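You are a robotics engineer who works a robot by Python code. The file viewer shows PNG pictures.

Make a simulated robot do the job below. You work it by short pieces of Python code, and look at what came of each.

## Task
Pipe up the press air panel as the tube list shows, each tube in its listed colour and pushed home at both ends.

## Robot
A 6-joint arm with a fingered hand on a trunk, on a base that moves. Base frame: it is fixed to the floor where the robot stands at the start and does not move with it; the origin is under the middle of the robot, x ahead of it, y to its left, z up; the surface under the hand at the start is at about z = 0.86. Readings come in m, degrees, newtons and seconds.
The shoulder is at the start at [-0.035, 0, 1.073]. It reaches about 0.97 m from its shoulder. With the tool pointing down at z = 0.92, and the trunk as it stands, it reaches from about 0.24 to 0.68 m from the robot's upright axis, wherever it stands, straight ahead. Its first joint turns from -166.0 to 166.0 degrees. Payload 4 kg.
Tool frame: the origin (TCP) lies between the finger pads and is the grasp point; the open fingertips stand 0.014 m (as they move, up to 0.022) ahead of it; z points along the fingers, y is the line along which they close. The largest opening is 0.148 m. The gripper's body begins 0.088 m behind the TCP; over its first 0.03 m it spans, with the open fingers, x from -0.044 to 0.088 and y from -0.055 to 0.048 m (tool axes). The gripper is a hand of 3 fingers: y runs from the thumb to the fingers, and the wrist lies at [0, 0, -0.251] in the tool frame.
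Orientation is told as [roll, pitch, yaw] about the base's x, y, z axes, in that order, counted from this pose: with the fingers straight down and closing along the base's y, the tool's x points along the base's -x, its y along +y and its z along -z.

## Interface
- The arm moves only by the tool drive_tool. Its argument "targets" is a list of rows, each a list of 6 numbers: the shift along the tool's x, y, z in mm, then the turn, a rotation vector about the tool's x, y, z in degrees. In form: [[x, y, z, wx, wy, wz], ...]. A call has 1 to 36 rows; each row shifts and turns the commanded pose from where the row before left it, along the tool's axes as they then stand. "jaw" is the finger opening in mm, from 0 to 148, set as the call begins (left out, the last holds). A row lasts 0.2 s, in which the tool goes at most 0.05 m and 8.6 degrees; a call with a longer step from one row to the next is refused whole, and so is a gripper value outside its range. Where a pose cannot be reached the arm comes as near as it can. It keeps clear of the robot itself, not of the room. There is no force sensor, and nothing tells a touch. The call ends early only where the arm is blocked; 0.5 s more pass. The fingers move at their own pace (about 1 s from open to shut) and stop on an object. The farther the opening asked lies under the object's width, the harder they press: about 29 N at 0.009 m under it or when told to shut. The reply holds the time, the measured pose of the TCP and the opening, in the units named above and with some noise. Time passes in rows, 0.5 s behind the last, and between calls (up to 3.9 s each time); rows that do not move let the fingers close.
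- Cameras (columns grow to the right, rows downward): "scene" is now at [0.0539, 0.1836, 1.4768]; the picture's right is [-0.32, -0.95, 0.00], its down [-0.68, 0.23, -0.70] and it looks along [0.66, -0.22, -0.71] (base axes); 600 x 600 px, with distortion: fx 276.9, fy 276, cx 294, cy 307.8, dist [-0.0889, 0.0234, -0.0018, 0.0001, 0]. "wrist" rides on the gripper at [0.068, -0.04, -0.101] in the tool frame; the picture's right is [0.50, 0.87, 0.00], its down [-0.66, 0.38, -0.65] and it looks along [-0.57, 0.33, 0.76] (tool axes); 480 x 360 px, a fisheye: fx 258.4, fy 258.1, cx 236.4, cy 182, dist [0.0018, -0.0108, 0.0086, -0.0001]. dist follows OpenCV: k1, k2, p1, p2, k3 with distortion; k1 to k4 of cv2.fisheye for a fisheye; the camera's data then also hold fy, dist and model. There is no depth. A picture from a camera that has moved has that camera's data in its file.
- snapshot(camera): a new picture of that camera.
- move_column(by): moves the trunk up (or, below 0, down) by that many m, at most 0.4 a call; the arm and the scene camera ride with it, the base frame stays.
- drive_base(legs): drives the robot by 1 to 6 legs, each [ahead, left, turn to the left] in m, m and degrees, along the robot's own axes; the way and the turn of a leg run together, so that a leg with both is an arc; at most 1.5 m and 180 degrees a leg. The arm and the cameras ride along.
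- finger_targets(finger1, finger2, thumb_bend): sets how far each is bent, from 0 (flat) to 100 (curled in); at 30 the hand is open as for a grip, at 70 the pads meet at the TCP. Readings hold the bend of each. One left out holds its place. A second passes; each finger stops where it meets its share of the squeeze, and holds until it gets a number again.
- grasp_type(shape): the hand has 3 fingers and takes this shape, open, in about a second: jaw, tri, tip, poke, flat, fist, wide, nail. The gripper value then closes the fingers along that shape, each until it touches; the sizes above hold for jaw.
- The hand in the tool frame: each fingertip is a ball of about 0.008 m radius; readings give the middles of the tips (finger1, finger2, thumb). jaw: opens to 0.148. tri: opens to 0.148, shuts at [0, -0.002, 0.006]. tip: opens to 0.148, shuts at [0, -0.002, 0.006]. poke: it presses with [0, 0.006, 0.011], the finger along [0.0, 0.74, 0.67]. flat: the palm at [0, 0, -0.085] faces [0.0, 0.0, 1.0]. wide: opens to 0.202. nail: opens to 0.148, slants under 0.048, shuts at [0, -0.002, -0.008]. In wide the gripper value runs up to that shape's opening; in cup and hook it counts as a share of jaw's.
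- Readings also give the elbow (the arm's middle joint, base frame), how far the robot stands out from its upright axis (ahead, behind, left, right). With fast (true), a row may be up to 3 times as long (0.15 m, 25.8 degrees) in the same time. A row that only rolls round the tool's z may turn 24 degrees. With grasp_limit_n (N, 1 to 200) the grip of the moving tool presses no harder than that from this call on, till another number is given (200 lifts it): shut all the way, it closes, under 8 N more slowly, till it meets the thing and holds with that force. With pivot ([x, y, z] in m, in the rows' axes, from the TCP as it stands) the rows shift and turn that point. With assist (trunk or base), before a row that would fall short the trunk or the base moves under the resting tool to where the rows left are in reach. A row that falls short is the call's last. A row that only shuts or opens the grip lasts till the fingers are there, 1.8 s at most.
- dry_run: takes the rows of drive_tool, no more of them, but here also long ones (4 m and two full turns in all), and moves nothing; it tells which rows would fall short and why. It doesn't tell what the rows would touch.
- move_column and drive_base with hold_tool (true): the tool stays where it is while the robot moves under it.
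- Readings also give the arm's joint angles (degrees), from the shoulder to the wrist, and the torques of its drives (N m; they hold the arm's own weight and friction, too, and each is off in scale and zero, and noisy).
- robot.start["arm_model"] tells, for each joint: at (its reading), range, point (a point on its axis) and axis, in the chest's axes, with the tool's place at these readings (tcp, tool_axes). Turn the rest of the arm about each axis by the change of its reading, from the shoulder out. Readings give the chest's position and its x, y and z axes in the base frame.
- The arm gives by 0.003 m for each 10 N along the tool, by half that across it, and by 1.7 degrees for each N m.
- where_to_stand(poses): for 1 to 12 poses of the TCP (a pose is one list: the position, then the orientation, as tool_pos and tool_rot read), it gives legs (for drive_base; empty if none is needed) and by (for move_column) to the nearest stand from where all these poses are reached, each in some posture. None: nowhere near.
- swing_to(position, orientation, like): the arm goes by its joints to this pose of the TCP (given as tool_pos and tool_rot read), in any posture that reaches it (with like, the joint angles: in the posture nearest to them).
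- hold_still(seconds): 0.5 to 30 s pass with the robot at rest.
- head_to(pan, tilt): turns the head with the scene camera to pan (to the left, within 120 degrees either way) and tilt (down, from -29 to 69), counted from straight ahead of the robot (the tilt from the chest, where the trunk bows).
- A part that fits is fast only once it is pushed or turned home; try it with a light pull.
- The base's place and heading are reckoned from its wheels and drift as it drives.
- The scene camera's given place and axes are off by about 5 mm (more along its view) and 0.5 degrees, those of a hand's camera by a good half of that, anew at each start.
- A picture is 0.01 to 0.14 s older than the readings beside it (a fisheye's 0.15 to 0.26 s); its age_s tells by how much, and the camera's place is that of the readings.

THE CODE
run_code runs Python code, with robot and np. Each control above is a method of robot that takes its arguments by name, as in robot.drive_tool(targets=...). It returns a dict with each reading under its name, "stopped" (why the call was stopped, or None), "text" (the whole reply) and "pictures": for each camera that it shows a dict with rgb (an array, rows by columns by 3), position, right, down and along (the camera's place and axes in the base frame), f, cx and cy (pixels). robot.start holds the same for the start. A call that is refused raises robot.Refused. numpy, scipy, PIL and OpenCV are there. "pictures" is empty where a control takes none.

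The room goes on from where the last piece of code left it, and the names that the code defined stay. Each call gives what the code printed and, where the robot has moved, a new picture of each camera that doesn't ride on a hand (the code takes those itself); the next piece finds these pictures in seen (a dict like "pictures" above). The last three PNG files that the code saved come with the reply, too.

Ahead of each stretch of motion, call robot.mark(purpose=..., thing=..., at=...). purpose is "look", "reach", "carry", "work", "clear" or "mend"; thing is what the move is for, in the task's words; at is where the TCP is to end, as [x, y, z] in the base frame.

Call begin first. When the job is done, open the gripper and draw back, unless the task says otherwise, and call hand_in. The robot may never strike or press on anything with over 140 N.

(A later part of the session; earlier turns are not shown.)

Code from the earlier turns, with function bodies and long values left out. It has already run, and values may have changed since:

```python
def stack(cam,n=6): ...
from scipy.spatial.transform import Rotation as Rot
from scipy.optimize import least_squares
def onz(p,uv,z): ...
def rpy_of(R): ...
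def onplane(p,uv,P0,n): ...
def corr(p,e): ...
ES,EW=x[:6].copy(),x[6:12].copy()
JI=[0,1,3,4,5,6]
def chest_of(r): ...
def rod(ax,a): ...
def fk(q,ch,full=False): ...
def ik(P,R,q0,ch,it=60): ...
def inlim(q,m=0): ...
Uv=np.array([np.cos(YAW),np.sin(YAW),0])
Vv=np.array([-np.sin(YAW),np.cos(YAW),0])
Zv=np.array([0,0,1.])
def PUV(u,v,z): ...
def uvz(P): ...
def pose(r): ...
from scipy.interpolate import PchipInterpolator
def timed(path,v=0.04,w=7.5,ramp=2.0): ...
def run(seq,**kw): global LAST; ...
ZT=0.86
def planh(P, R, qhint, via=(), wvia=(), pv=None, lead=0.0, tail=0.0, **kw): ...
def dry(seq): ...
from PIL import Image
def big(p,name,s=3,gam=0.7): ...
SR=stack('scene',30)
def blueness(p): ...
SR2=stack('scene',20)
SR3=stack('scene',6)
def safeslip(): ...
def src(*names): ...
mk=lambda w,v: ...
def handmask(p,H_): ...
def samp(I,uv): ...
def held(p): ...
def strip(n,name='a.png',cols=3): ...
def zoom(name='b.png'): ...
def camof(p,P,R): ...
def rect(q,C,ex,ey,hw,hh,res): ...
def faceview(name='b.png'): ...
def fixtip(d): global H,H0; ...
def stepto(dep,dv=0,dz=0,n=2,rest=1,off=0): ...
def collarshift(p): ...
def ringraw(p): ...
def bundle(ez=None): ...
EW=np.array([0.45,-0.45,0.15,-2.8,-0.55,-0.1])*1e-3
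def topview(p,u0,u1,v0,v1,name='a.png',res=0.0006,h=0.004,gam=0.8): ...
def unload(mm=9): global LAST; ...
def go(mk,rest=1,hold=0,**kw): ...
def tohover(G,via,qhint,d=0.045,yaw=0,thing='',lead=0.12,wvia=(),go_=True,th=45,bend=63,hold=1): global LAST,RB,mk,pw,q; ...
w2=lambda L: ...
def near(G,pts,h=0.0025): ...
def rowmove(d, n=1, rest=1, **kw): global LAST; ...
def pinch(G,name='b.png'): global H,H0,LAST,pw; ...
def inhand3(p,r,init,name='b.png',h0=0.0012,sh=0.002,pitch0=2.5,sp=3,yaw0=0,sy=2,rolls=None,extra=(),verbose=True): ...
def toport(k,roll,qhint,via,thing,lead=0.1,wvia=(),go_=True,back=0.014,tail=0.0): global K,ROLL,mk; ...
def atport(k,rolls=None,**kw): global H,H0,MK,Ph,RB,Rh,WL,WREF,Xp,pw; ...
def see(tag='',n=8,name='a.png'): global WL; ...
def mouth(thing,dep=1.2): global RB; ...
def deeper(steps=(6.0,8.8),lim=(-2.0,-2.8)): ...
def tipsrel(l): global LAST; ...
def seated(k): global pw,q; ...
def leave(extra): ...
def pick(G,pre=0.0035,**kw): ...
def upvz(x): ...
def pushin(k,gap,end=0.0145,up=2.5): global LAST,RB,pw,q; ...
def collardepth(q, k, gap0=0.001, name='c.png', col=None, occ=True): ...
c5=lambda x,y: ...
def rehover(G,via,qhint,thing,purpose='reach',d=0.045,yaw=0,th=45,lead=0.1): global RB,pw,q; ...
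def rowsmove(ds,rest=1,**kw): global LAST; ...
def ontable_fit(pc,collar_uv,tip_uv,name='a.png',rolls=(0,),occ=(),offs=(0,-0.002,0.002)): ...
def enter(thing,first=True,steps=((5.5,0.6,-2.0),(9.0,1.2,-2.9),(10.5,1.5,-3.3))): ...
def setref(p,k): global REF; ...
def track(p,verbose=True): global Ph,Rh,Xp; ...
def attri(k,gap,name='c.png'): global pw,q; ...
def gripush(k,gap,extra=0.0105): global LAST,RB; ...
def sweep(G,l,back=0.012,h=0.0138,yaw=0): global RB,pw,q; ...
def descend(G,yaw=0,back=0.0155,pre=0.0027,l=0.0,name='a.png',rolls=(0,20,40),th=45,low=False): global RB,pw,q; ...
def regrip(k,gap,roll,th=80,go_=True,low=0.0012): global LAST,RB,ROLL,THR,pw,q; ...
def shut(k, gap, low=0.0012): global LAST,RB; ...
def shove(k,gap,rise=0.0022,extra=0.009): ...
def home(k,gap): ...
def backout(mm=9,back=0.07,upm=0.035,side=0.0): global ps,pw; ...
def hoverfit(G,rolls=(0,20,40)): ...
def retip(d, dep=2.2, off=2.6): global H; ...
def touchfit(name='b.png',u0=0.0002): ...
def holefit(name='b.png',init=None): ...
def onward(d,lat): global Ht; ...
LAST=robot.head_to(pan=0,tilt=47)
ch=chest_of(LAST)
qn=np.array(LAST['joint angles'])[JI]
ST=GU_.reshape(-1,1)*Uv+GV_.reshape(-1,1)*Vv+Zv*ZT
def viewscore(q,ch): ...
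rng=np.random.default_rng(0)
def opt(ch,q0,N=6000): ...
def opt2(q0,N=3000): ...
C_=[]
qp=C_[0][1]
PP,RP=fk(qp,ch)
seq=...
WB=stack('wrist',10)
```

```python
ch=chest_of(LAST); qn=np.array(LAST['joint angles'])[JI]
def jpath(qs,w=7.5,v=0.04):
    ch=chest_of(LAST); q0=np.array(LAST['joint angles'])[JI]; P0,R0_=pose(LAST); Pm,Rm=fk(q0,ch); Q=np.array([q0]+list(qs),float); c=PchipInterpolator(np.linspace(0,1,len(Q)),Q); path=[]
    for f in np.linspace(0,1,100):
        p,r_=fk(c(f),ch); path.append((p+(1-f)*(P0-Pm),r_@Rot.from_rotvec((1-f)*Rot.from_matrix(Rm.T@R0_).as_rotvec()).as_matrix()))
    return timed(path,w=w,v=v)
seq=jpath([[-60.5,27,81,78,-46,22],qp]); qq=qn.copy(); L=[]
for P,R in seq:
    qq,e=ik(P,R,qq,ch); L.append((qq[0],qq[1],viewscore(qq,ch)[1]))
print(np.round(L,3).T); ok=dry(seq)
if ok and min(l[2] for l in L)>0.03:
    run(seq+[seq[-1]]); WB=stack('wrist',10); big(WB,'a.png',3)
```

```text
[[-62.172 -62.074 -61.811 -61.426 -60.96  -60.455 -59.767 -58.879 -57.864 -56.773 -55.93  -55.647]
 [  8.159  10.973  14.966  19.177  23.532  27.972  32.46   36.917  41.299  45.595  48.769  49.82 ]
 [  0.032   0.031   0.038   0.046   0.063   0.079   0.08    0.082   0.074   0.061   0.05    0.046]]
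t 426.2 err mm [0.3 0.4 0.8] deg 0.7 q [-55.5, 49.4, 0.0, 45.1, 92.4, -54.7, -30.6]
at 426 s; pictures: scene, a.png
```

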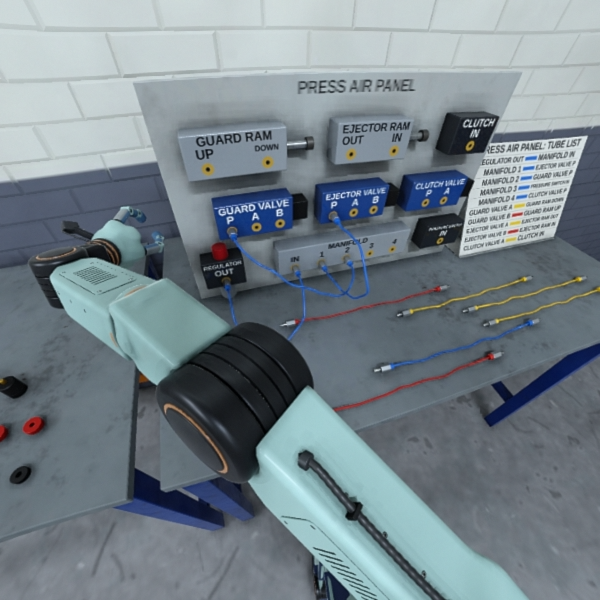

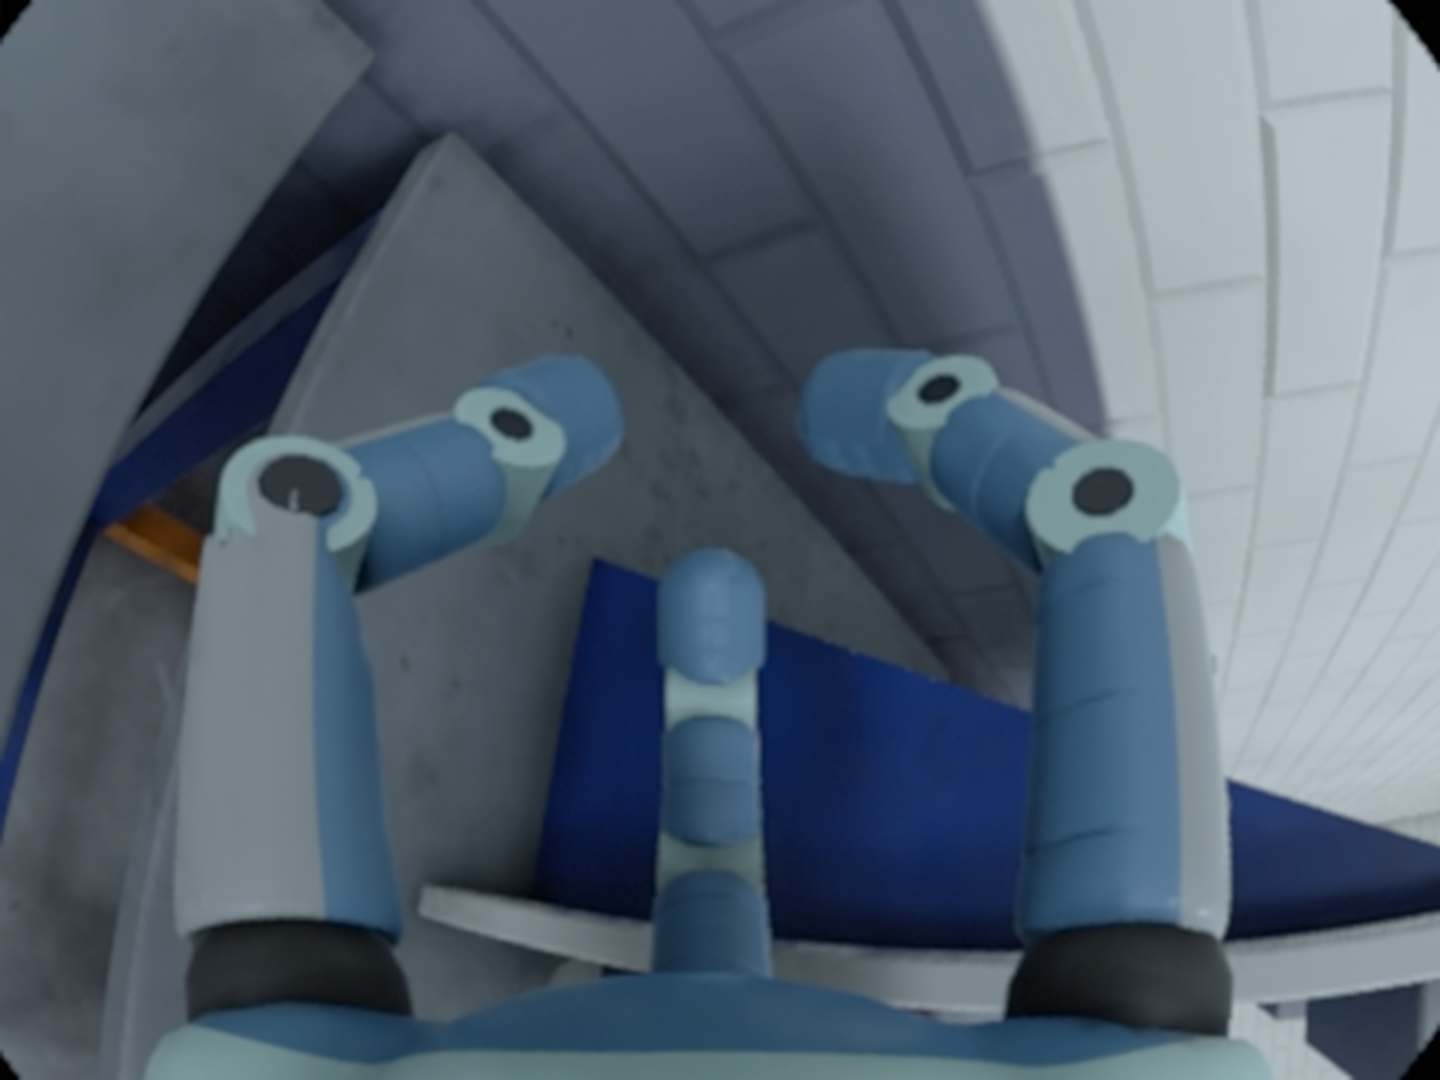

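```python
W_=stack('wrist',20); topview(W_,0.62,1.0,-0.95,0.4,'a.png',res=0.001,gam=0.6)
I=W_['rgb'][170:270,230:370].astype(float); I=(255*np.clip(I/np.percentile(I,80),0,1)**0.8).astype(np.uint8); Image.fromarray(I).resize((1400,1000),Image.BICUBIC).save('b.png')
ps=SFREE2=stack('scene',8); topview(ps,0.25,0.65,-0.85,0.15,'c.png',res=0.0006)
```

```text
at 426 s; pictures: a.png, b.png, c.png
```

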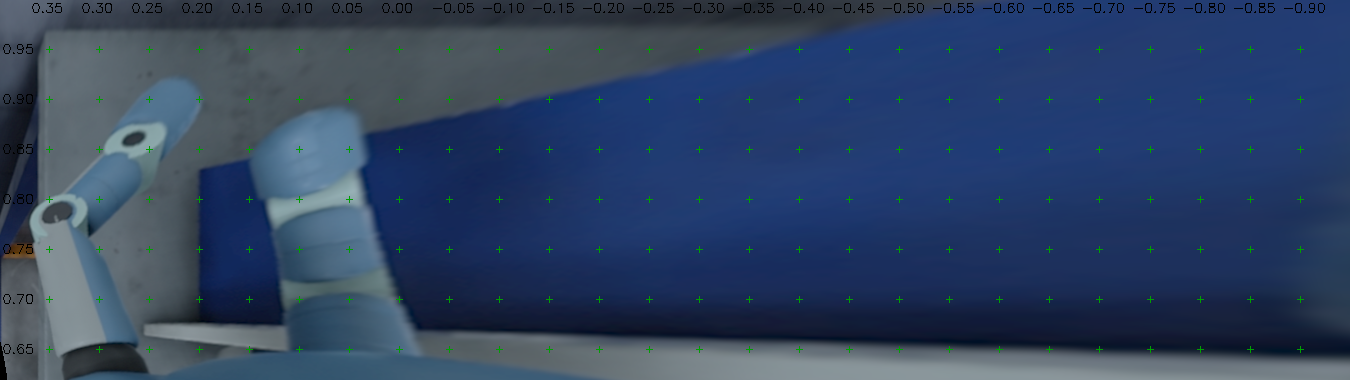

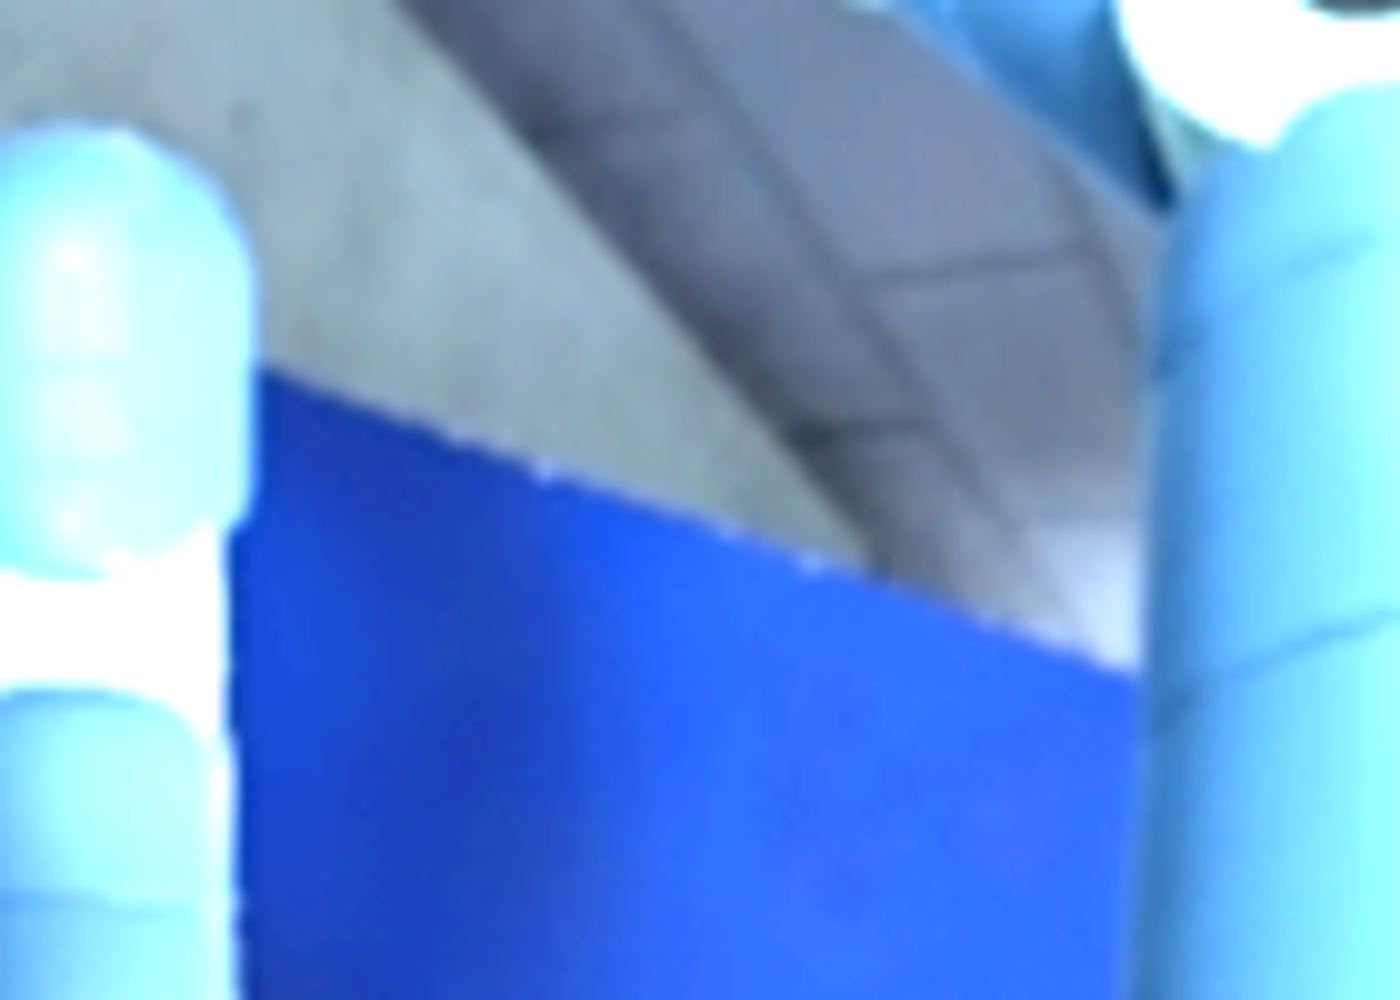

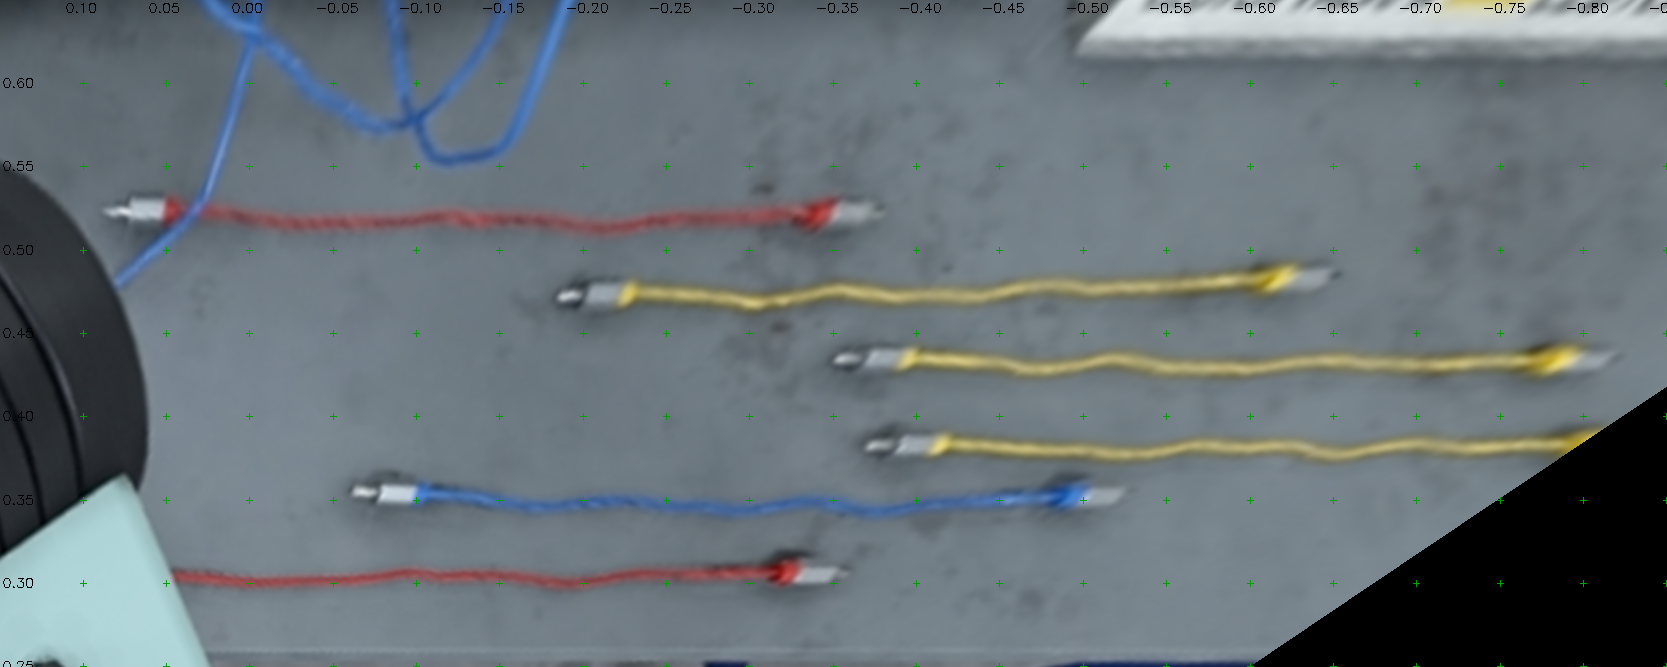

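```python
pc=corr(W_,EW)
print([uvz(x).round(3) for x in onplane(pc,np.array([[595,558],[1030,713],[1230,780],[1435,846]])/3,PUV(0.7,0.2,1),Vv)])
_vs=viewscore
def viewscore2(q,ch):
    s,cl,c,ins=_vs(q,ch); S=np.c_[ST@Uv,ST@Vv,ST[:,2]]; ins=ins.copy()
    for vg in (0.2,-0.408):
        t=(vg-c[1])/(S[:,1]-c[1]+1e-9); X=c+t[:,None]*(S-c); ins&=~((t>0)&(t<1)&(X[:,0]>0.66)&(X[:,0]<0.83-(X[:,2]-ZT)*0.16/0.40))
    return ins.mean(),cl,c,ins
qn=np.array(LAST['joint angles'])[JI]
def opt3(ch,q0,N=2000):
    def J(q):
        if not inlim(q,4) or q[2]<15 or q[0]<-60: return -9
        s,cl,c,_=viewscore2(q,ch); return s-20*max(0,0.04-cl)-0.0006*np.abs(q-qn).max()-3*max(0,0.685-c[0])
    q=np.array(q0,float); b=J(q)
    for i in range(N):
        t=q+rng.normal(size=6)*np.array([2,2,3,8,6,8])*rng.choice([0.2,0.6,2]); s=J(t)
        if s>b: q,b=t,s
    return q,b
ch=chest_of(LAST); chU=(np.array([-0.0645,0,1.17]),rod(np.array([0,1.,0]),np.radians(7.5)))
for nm,c_h in (('now',ch),('up',chU)):
  for q0 in (qn,[-50,45,20,90,-55,-20],[-18,30,19,0,46,115],[-18,30,19,0,20,20],[-35,35,19,60,40,-60]):
    q_,b=opt3(c_h,q0); s,cl,c,ins=viewscore2(q_,c_h); P,R=fk(q_,c_h); print(nm,q_.round(),round(b,2),'seen',round(s,2),'clear',round(cl,3),'cam',c.round(2),'tcp',uvz(P).round(2),'z',uvz(R[:,2]).round(2))
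```

```text
[array([0.83 , 0.2  , 0.866]), array([0.749, 0.2  , 1.053]), array([0.723, 0.2  , 1.113]), array([0.696, 0.2  , 1.176])]
now [-53.  47.  34.  89. -44. -31.] 0.43 seen 0.44 clear 0.04 cam [0.7  0.41 1.21] tcp [0.79 0.33 1.15] z [ 0.99 -0.15 -0.09]
now [-40.  32.  19. 115. -50. -56.] 0.51 seen 0.56 clear 0.04 cam [0.68 0.16 1.45] tcp [0.74 0.07 1.39] z [ 0.92 -0.38 -0.07]
now [-18.  22.  32. -17.  30.  96.] 0.39 seen 0.51 clear 0.041 cam [0.67 0.01 1.46] tcp [ 0.76 -0.05  1.39] z [ 0.99 -0.13 -0.1 ]
now [-17.  32.  19.   1.  24.  16.] 0.16 seen 0.21 clear 0.041 cam [0.7  0.06 1.39] tcp [ 0.8  -0.02  1.41] z [ 1.   -0.    0.06]
now [-29.  27.  25. 125. -43. -50.] 0.52 seen 0.55 clear 0.04 cam [0.68 0.05 1.47] tcp [ 0.75 -0.02  1.39] z [ 0.92 -0.38 -0.07]
up [-53.  50.  37. 101. -51. -28.] 0.55 seen 0.56 clear 0.042 cam [0.69 0.41 1.4 ] tcp [0.76 0.33 1.33] z [ 0.94 -0.22 -0.24]
up [-40.  42.  22. 130. -91. -59.] 0.8 seen 0.82 clear 0.041 cam [0.69 0.16 1.47] tcp [0.66 0.08 1.37] z [ 0.46 -0.57 -0.68]
up [-20.  34.  30.  -1.  49. 113.] 0.65 seen 0.74 clear 0.108 cam [0.72 0.04 1.56] tcp [0.77 0.04 1.45] z [ 0.86  0.06 -0.5 ]
up [ 5. 34. 35. 15. 58. 61.] 0.71 seen 0.78 clear 0.044 cam [ 0.69 -0.17  1.48] tcp [ 0.72 -0.22  1.37] z [ 0.74 -0.06 -0.67]
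up [-35.  40.  35. 117. -49. -42.] 0.67 seen 0.69 clear 0.086 cam [0.74 0.17 1.5 ] tcp [0.79 0.08 1.42] z [ 0.87 -0.4  -0.29]
at 426 s; pictures: none, as the robot has not moved
```

```python
seen0=viewscore2(qn,ch)[3]
def J4(q):
    if not inlim(q,4) or q[2]<17 or q[0]<-60: return -9
    s,cl,c,ins=viewscore2(q,ch); m=(ins|seen0).reshape(20,7); m2=m.copy(); m2[1:]|=m[:-1]; m2[:-1]|=m[1:]
    return 0.5*m2.mean()+0.5*m.mean()-20*max(0,0.04-cl)-0.0005*np.abs(q-qn).max()-3*max(0,0.678-c[0])
R_=[]
for q0 in ([-40,32,19,115,-50,-56],[-29,27,25,125,-43,-50],[-15,27,22,140,-43,-50],[-8,27,22,150,-43,-70]):
    q_=np.array(q0,float); b=J4(q_)
    for i in range(2500):
        t=q_+rng.normal(size=6)*np.array([2,2,3,8,6,8])*rng.choice([0.2,0.6,2]); s=J4(t)
        if s>b: q_,b=t,s
    s,cl,c,ins=viewscore2(q_,ch); P,R=fk(q_,ch); print(q_.round(),round(b,2),'seen',round(s,2),'clear',round(cl,3),'cam',c.round(2),'tcp',uvz(P).round(2),'z',uvz(R[:,2]).round(2)); R_.append((b,q_))
    print('\n'.join(''.join('#' if x else '.' for x in r[::-1]) for r in (ins|seen0).reshape(20,7).T[::-1]))
```

```text
[-38.  32.  19. 113. -52. -52.] 0.69 seen 0.55 clear 0.042 cam [0.67 0.13 1.46] tcp [0.74 0.04 1.39] z [ 0.9  -0.43 -0.06]
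############...#####
############...#####
.###..#####...######
####..#####...######
###...#####.....####
###...####..........
###...####..........
[-29.  26.  26. 121. -48. -52.] 0.72 seen 0.54 clear 0.041 cam [0.68 0.04 1.46] tcp [ 0.74 -0.05  1.39] z [ 0.88 -0.46 -0.11]
#############..#####
############...#####
.####..#####...#####
#.###..####...######
#.##...####....#####
#.##...####........#
#.##...####.........
[-16.  28.  20. 137. -44. -59.] 0.71 seen 0.49 clear 0.041 cam [ 0.68 -0.07  1.47] tcp [ 0.73 -0.15  1.39] z [ 0.86 -0.49 -0.11]
##############..####
#######..####...####
.#####..#####...####
#..###..#####..#####
#..##...###....#####
#..##...###......###
#..##...###.........
[-12.  27.  21. 148. -40. -66.] 0.72 seen 0.53 clear 0.041 cam [ 0.67 -0.09  1.47] tcp [ 0.74 -0.16  1.39] z [ 0.9  -0.42 -0.12]
#############...####
#######.#####..#####
.#####..#####..#####
#..###..####...#####
#..##...###...######
#..##...###......###
#..##....##........#
at 426 s; pictures: none, as the robot has not moved
```

```python
qp=R_[1][1]
seq=jpath([[-55,36,40,92,-48,-36],[-50,29,27,100,-46,-44],qp],v=0.045); qq=qn.copy()
L=[]
for P,R in seq:
    qq,e=ik(P,R,qq,ch); L.append(viewscore(qq,ch)[1]); print(uvz(P).round(2),qq.round(),round(L[-1],3))
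ok=dry(seq)
if ok and min(L)>0.035:
    robot.mark(purpose='look',thing='fifth blue tube (behind the panel)',at=seq[-1][0].tolist())
    run(seq+[seq[-1]]); WB2=stack('wrist',12); big(WB2,'a.png',3); topview(WB2,0.62,1.0,-0.95,0.4,'b.png',res=0.001,gam=0.6)
```

```text
[0.75 0.34 1.03] [-56.  48.  45.  92. -54. -31.] 0.045
[0.75 0.34 1.07] [-55.  46.  45.  92. -53. -31.] 0.042
[0.75 0.33 1.11] [-55.  44.  44.  92. -52. -32.] 0.036
[0.75 0.33 1.15] [-55.  41.  43.  92. -50. -33.] 0.029
[0.75 0.32 1.19] [-55.  39.  42.  92. -49. -34.] 0.02
[0.75 0.31 1.23] [-55.  37.  41.  92. -48. -35.] 0.009
[0.74 0.29 1.27] [-55.  35.  39.  92. -48. -37.] -0.005
[0.74 0.27 1.31] [-54.  34.  37.  93. -47. -38.] -0.01
[0.73 0.25 1.35] [-54.  32.  34.  94. -47. -39.] -0.001
[0.72 0.23 1.38] [-53.  31.  31.  96. -46. -41.] 0.029
[0.72 0.2  1.42] [-51.  30.  28.  98. -46. -42.] 0.057
[0.72 0.16 1.43] [-49.  28.  27. 102. -46. -45.] 0.073
[0.72 0.12 1.43] [-45.  28.  26. 106. -46. -47.] 0.073
[0.73 0.08 1.42] [-41.  27.  26. 110. -47. -48.] 0.068
[0.73 0.04 1.41] [-37.  27.  26. 114. -47. -49.] 0.06
[ 0.73 -0.01  1.4 ] [-33.  26.  26. 117. -47. -51.] 0.051
[ 0.74 -0.04  1.39] [-30.  26.  26. 120. -48. -51.] 0.043
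[ 0.74 -0.05  1.39] [-29.  26.  26. 121. -48. -52.] 0.041
at 426 s; pictures: scene
```

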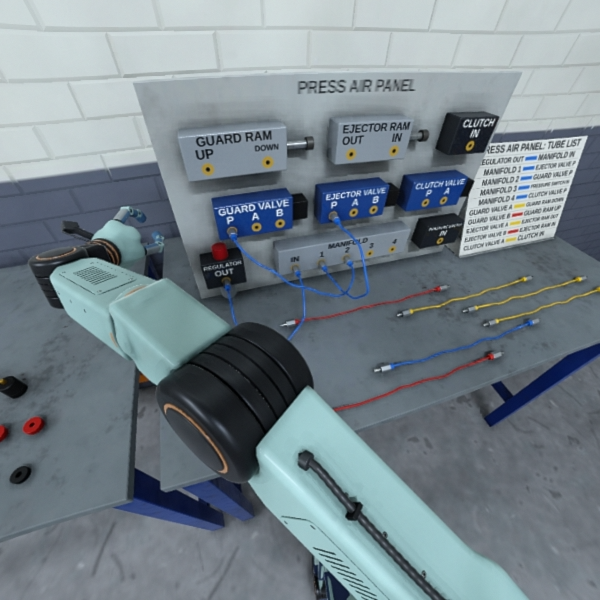

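```python
seq=jpath([[-58,38,38,88,-42,-33],[-54,30,26,92,-40,-40],qp],v=0.045); qq=qn.copy()
L=[]
for P,R in seq:
    qq,e=ik(P,R,qq,ch); L.append(viewscore(qq,ch)[1]); print(uvz(P).round(2),qq.round(),round(L[-1],3))
ok=dry(seq)
if ok and min(L)>0.035:
    robot.mark(purpose='look',thing='fifth blue tube (behind the panel)',at=seq[-1][0].tolist())
    run(seq+[seq[-1]]); WB2=stack('wrist',12); big(WB2,'a.png',3); topview(WB2,0.62,1.0,-0.95,0.4,'b.png',res=0.001,gam=0.6)
```

```text
[0.75 0.35 1.03] [-56.  49.  45.  92. -54. -30.] 0.049
[0.75 0.36 1.06] [-56.  47.  45.  91. -52. -31.] 0.058
[0.75 0.37 1.11] [-57.  45.  44.  90. -49. -31.] 0.067
[0.75 0.37 1.15] [-57.  43.  42.  89. -47. -31.] 0.072
[0.74 0.38 1.19] [-58.  41.  41.  88. -44. -32.] 0.073
[0.74 0.37 1.24] [-58.  39.  40.  88. -43. -32.] 0.068
[0.73 0.36 1.28] [-58.  37.  38.  88. -42. -33.] 0.058
[0.73 0.34 1.32] [-58.  36.  36.  88. -41. -34.] 0.044
[0.72 0.33 1.36] [-57.  34.  33.  89. -41. -35.] 0.03
[0.71 0.3  1.4 ] [-57.  33.  31.  89. -40. -36.] 0.043
[0.71 0.28 1.43] [-56.  32.  28.  90. -40. -37.] 0.066
[0.7  0.24 1.46] [-54.  30.  26.  91. -40. -39.] 0.09
[0.71 0.2  1.47] [-51.  29.  26.  95. -40. -42.] 0.096
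[0.72 0.16 1.46] [-48.  28.  26.  99. -41. -44.] 0.092
[0.72 0.12 1.45] [-44.  28.  26. 103. -43. -46.] 0.085
[0.73 0.08 1.43] [-40.  27.  26. 108. -44. -47.] 0.077
[0.73 0.04 1.42] [-37.  27.  26. 112. -45. -49.] 0.067
[ 0.74 -0.01  1.41] [-33.  26.  26. 117. -47. -50.] 0.054
[ 0.74 -0.04  1.39] [-30.  26.  26. 120. -48. -51.] 0.044
[ 0.74 -0.05  1.39] [-29.  26.  26. 121. -48. -52.] 0.041
at 426 s; pictures: scene
```

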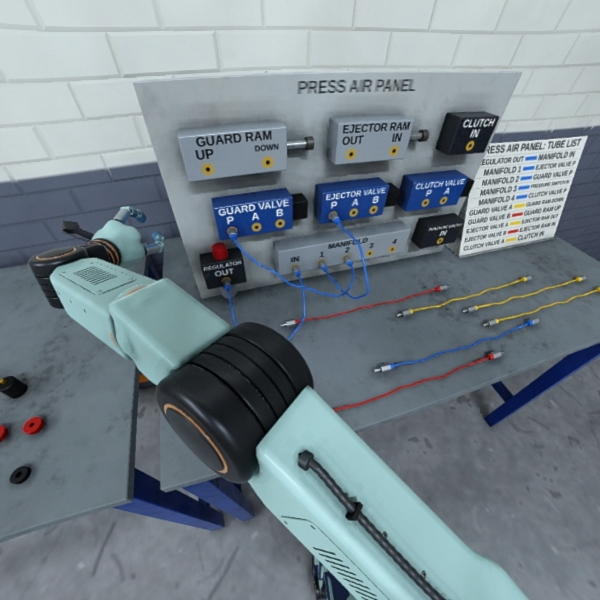

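```python
seq=jpath([[-59,38,37,87,-39,-33],[-55,30,26,91,-38,-40],qp],v=0.045); qq=qn.copy()
L=[]
for P,R in seq:
    qq,e=ik(P,R,qq,ch); L.append(viewscore(qq,ch)[1])
print(np.round(L,3)); ok=dry(seq)
if ok and min(L)>0.038:
    robot.mark(purpose='look',thing='fifth blue tube (behind the panel)',at=seq[-1][0].tolist())
    run(seq+[seq[-1]]); WB2=stack('wrist',12); big(WB2,'a.png',3); topview(WB2,0.62,1.0,-0.95,0.4,'b.png',res=0.001,gam=0.6)
```

```text
[0.05  0.061 0.074 0.084 0.09  0.09  0.084 0.071 0.054 0.052 0.07  0.086 0.102 0.1   0.094 0.087 0.078 0.068 0.054 0.044 0.041]
t 431.0 err mm [-4.3 -1.6 -1.1] deg 0.49 q [-28.8, 24.2, 0.0, 30.3, 118.8, -46.8, -48.5]
at 431 s; pictures: scene, a.png, b.png
```

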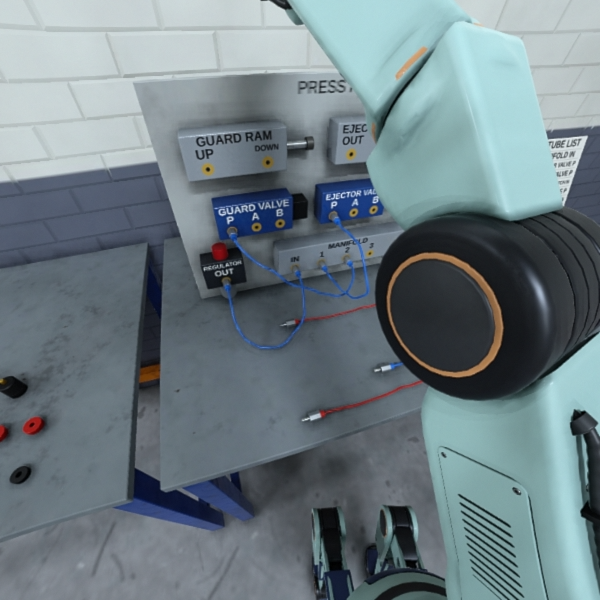

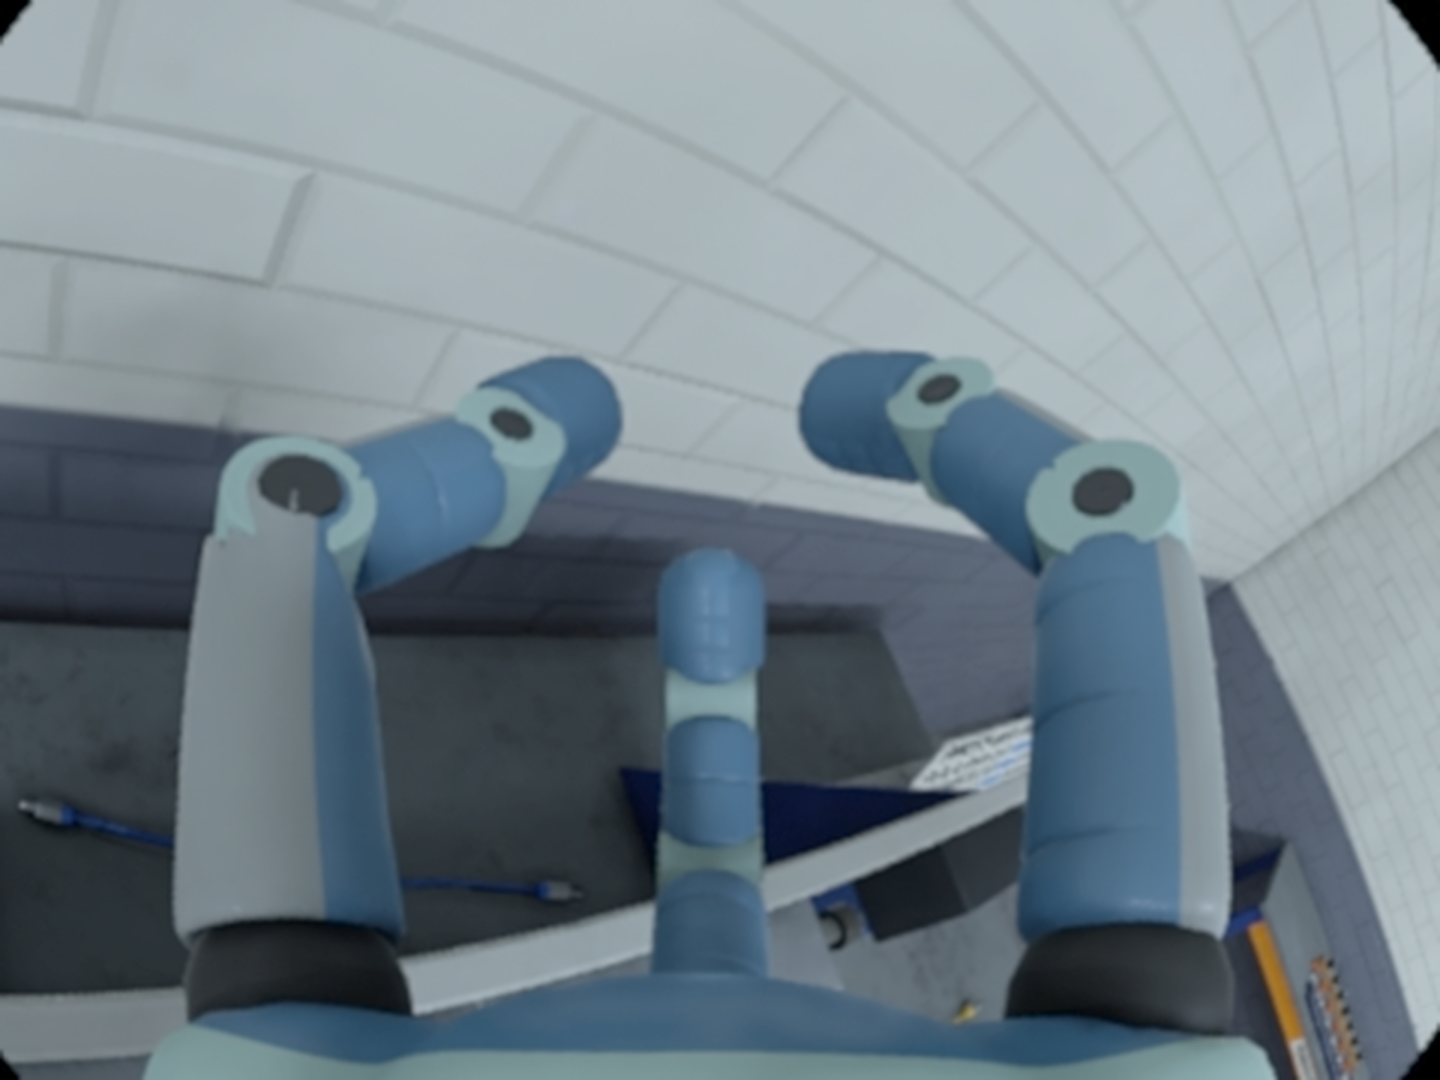

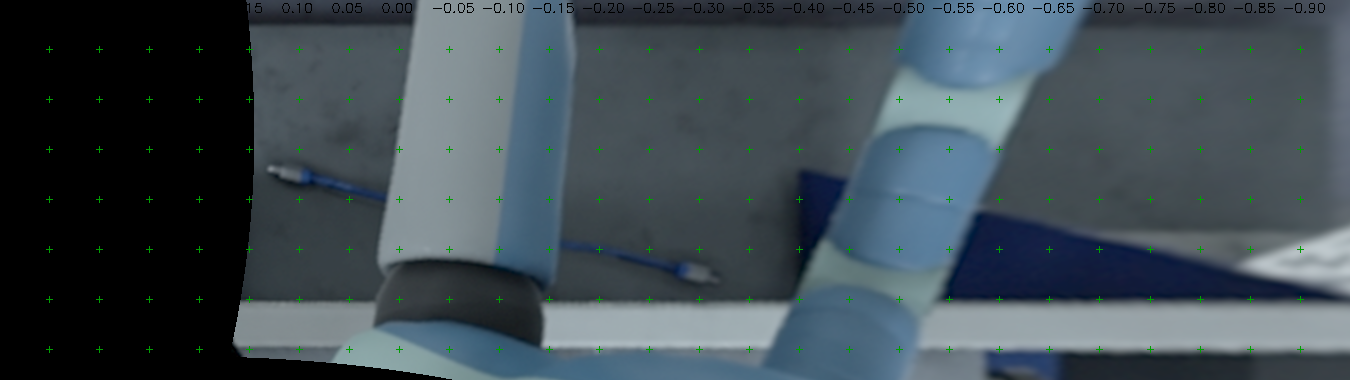

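```python
WB2=stack('wrist',24); RB2=LAST; topview(WB2,0.66,0.9,-0.42,0.16,'a.png',res=0.0004,gam=0.5)
def Rz(z,x=None):
    z=np.array(z,float); z=z[0]*Uv+z[1]*Vv+z[2]*Zv; z/=np.linalg.norm(z); x=np.cross(z,Zv) if x is None else x; x=x-z*(x@z); x/=np.linalg.norm(x); return np.c_[x,np.cross(z,x),z]
for z in ([0,0,-1],[-0.1,-0.7,-0.7],[0.1,-0.7,-0.7],[0.3,-0.7,-0.6]):
    R=Rz(z,Uv); r=robot.where_to_stand(poses=[list(PUV(0.825,0.10,0.875))+list(rpy_of(R))]); print(z,r['text'][:400])
```

```text
[0, 0, -1] legs: [[0.225, 0.075, 0.0]]
by: 0.0
[-0.1, -0.7, -0.7] legs: None
by: None
[0.1, -0.7, -0.7] legs: [[0.225, 0.075, 0.0]]
by: 0.0
[0.3, -0.7, -0.6] legs: [[0.225, 0.075, 0.0]]
by: 0.0
at 431 s; pictures: scene, a.png
```

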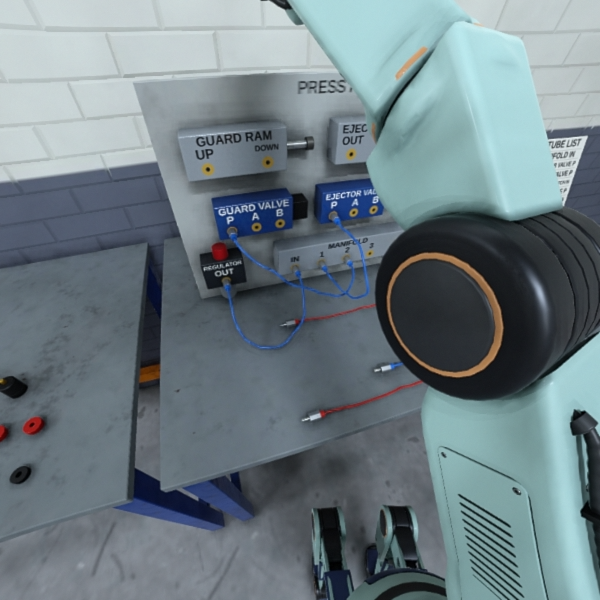

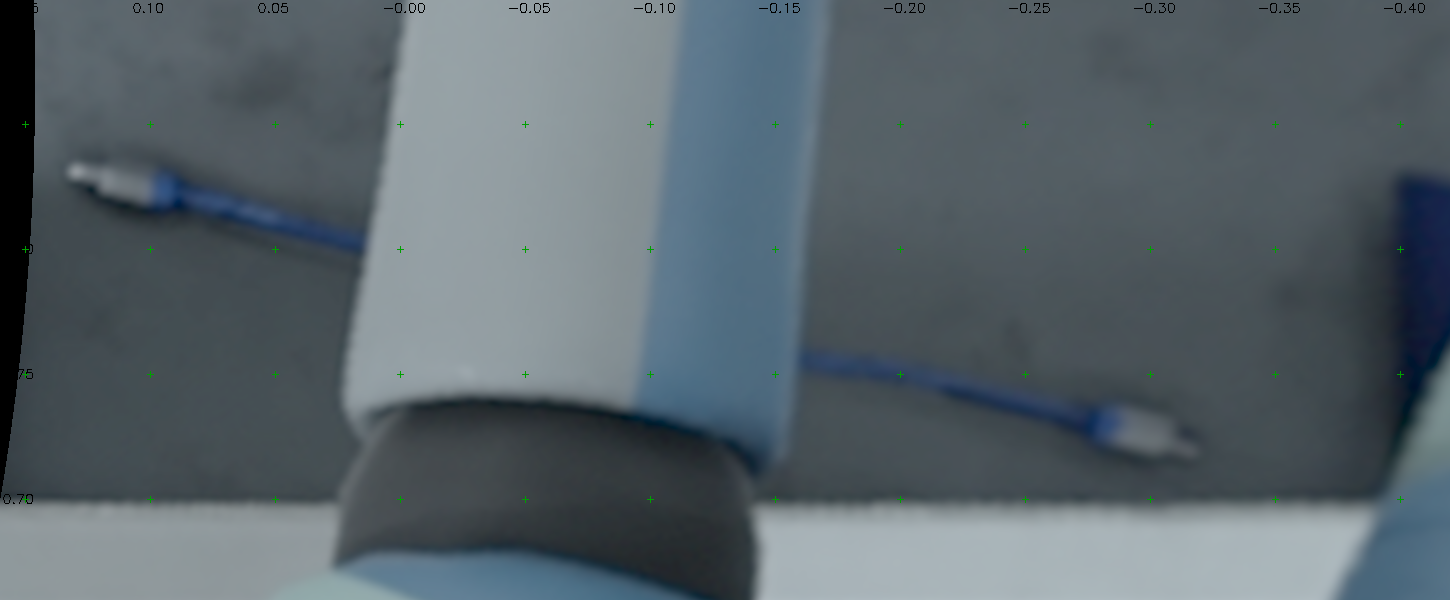

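```python
R=Rz([0,0,-1],Uv)
for u,v in ((0.75,0.1),(0.79,0.1),(0.85,0.1),(0.88,0.1),(0.95,0.1),(0.8,0.35),(0.8,0.6),(0.85,0.6),(0.9,0.9),(0.8,-0.6),(-1.2,0.3),(0.0,1.4)):
    r=robot.where_to_stand(poses=[list(PUV(u,v,0.875))+list(rpy_of(R))]); l=r['legs']; print(u,v,l,r['by'],None if not l else uvz(np.array([l[0][0],l[0][1],0])).round(3))
big(SR3,'a.png',2)
```

```text
0.75 0.1 [[0.225, 0.075, 0.0]] 0.0 [0.237 0.007 0.   ]
0.79 0.1 [[0.225, 0.075, 0.0]] 0.0 [0.237 0.007 0.   ]
0.85 0.1 [[0.225, 0.075, 0.0]] 0.0 [0.237 0.007 0.   ]
0.88 0.1 None None None
0.95 0.1 None None None
0.8 0.35 None None None
0.8 0.6 [[0.0, 0.825, 0.0]] 0.0 [0.239 0.79  0.   ]
0.85 0.6 None None None
0.9 0.9 None None None
0.8 -0.6 [[0.375, -0.375, 0.0]] 0.0 [ 0.25  -0.468  0.   ]
-1.2 0.3 [[-0.675, -0.225, 0.0]] 0.0 [-0.711 -0.02   0.   ]
0.0 1.4 [[-0.075, 0.9, 0.0]] 0.0 [0.189 0.883 0.   ]
at 431 s; pictures: scene, a.png
```

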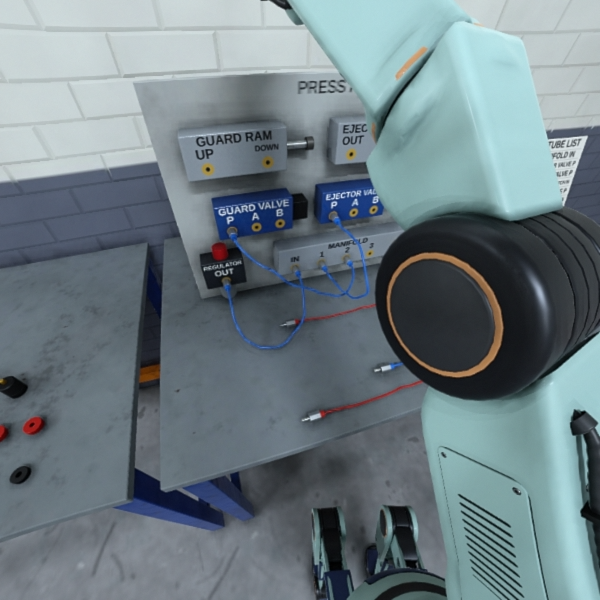

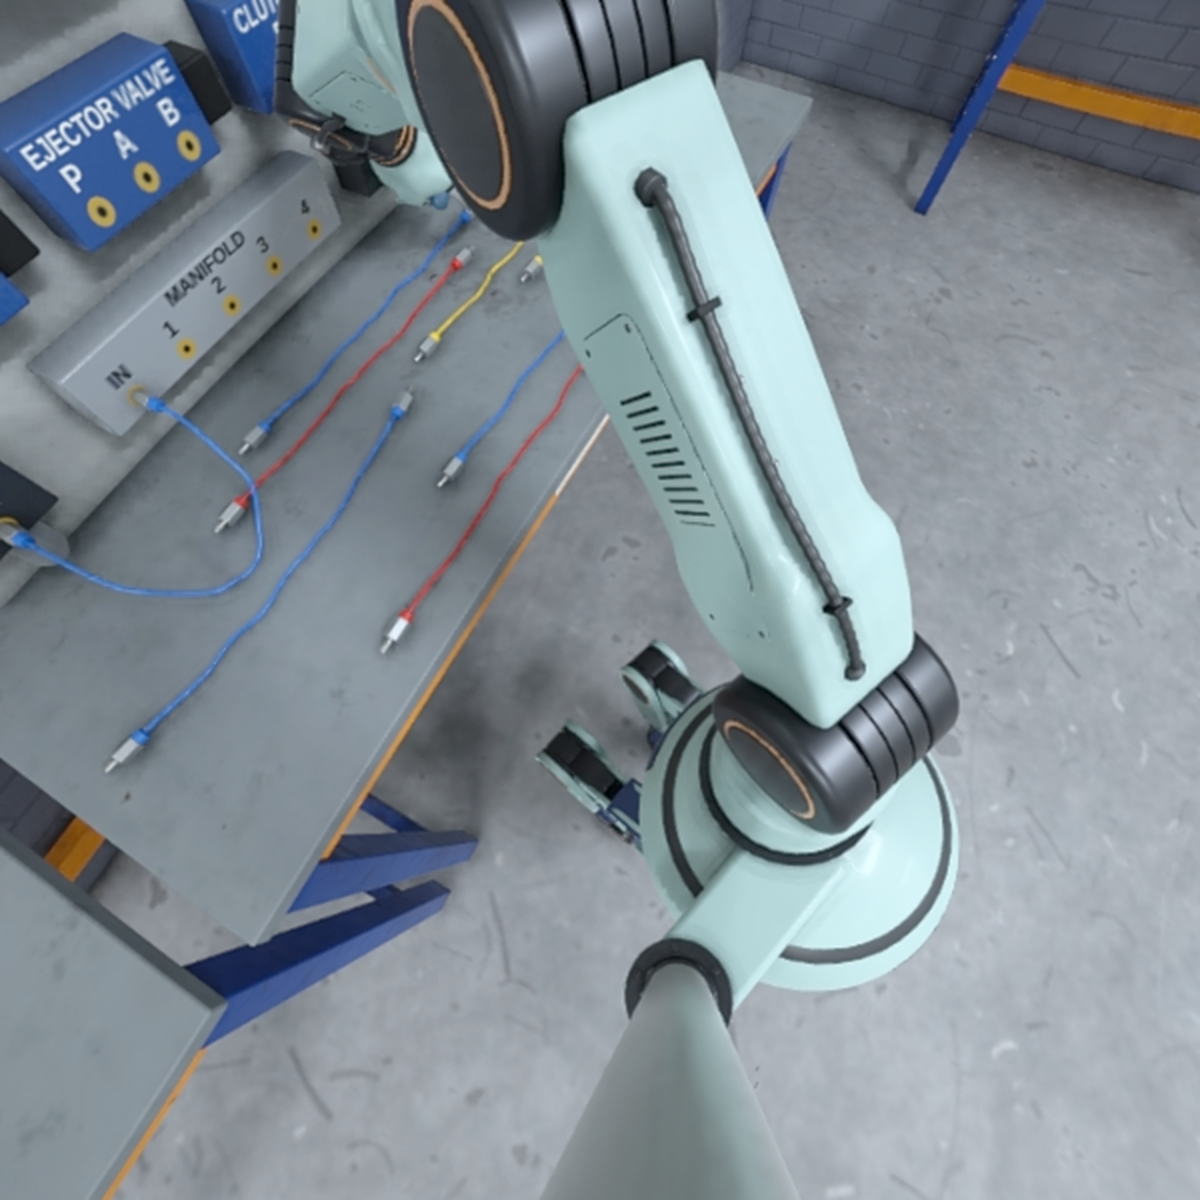

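```python
pc=corr(SR3,ES); c0,RC=chest_of(LAST); A0=c0+RC@np.array([0.03,0,0]); ax=RC[:,2]
def circ(px):
    px=np.array(px)/2.
    def f(x):
        X=onplane(pc,px,A0+ax*x[0],ax); return np.linalg.norm(X-(A0+ax*x[0]),axis=1)-x[1]
    r=least_squares(f,[-0.25,0.15]); return r.x.round(3),np.abs(r.fun).max().round(4),(A0+ax*r.x[0]).round(3)
print('rim',circ([(640,800),(655,890),(810,992),(900,960),(958,850),(945,780),(665,730)]))
print('ring',circ([(668,790),(690,885),(810,955),(900,930),(948,840),(680,735)]))
print('neck',circ([(705,760),(720,820),(790,858),(850,845)]))
for z in (0.3,0.4,0.5,0.6): print(z,'knees',onz(pc,np.array([(545,745),(640,655)])/2,z).round(3).tolist())
for z in (0.78,0.82,0.86,0.9): print(z,'mast',onz(pc,np.array([(680,990),(627,990),(733,990)])/2,z).round(3).tolist())
print(pc['position'],A0,ax)
print('legs at floor',[uvz(x).round(3) for x in onz(pc,np.array([(477,848),(447,893)])/2,0)])
big(SR,'a.png',2); big(SR2,'b.png',2)
```

```text
rim (array([-0.172,  0.156]), np.float64(0.0354), array([-0.069,  0.   ,  0.786]))
ring (array([-0.074,  0.128]), np.float64(0.03), array([-0.048,  0.   ,  0.882]))
neck (array([-0.142,  0.079]), np.float64(0.0044), array([-0.063,  0.   ,  0.816]))
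0.3 knees [[0.182, 0.119, 0.3], [0.177, -0.129, 0.3]]
0.4 knees [[0.168, 0.124, 0.4], [0.163, -0.101, 0.4]]
0.5 knees [[0.153, 0.128, 0.5], [0.149, -0.072, 0.5]]
0.6 knees [[0.139, 0.133, 0.6], [0.135, -0.043, 0.6]]
0.78 mast [[-0.124, 0.206, 0.78], [-0.091, 0.238, 0.78], [-0.157, 0.175, 0.78]]
0.82 mast [[-0.112, 0.203, 0.82], [-0.082, 0.233, 0.82], [-0.143, 0.174, 0.82]]
0.86 mast [[-0.101, 0.2, 0.86], [-0.072, 0.228, 0.86], [-0.129, 0.173, 0.86]]
0.9 mast [[-0.089, 0.197, 0.9], [-0.063, 0.222, 0.9], [-0.115, 0.172, 0.9]]
[0.0339 0.1652 1.324 ] [-0.0325  0.0005  0.9549] [0.2135 0.0001 0.9769]
legs at floor [array([0.268, 0.31 , 0.   ]), array([0.277, 0.423, 0.   ])]
at 431 s; pictures: a.png, b.png
```

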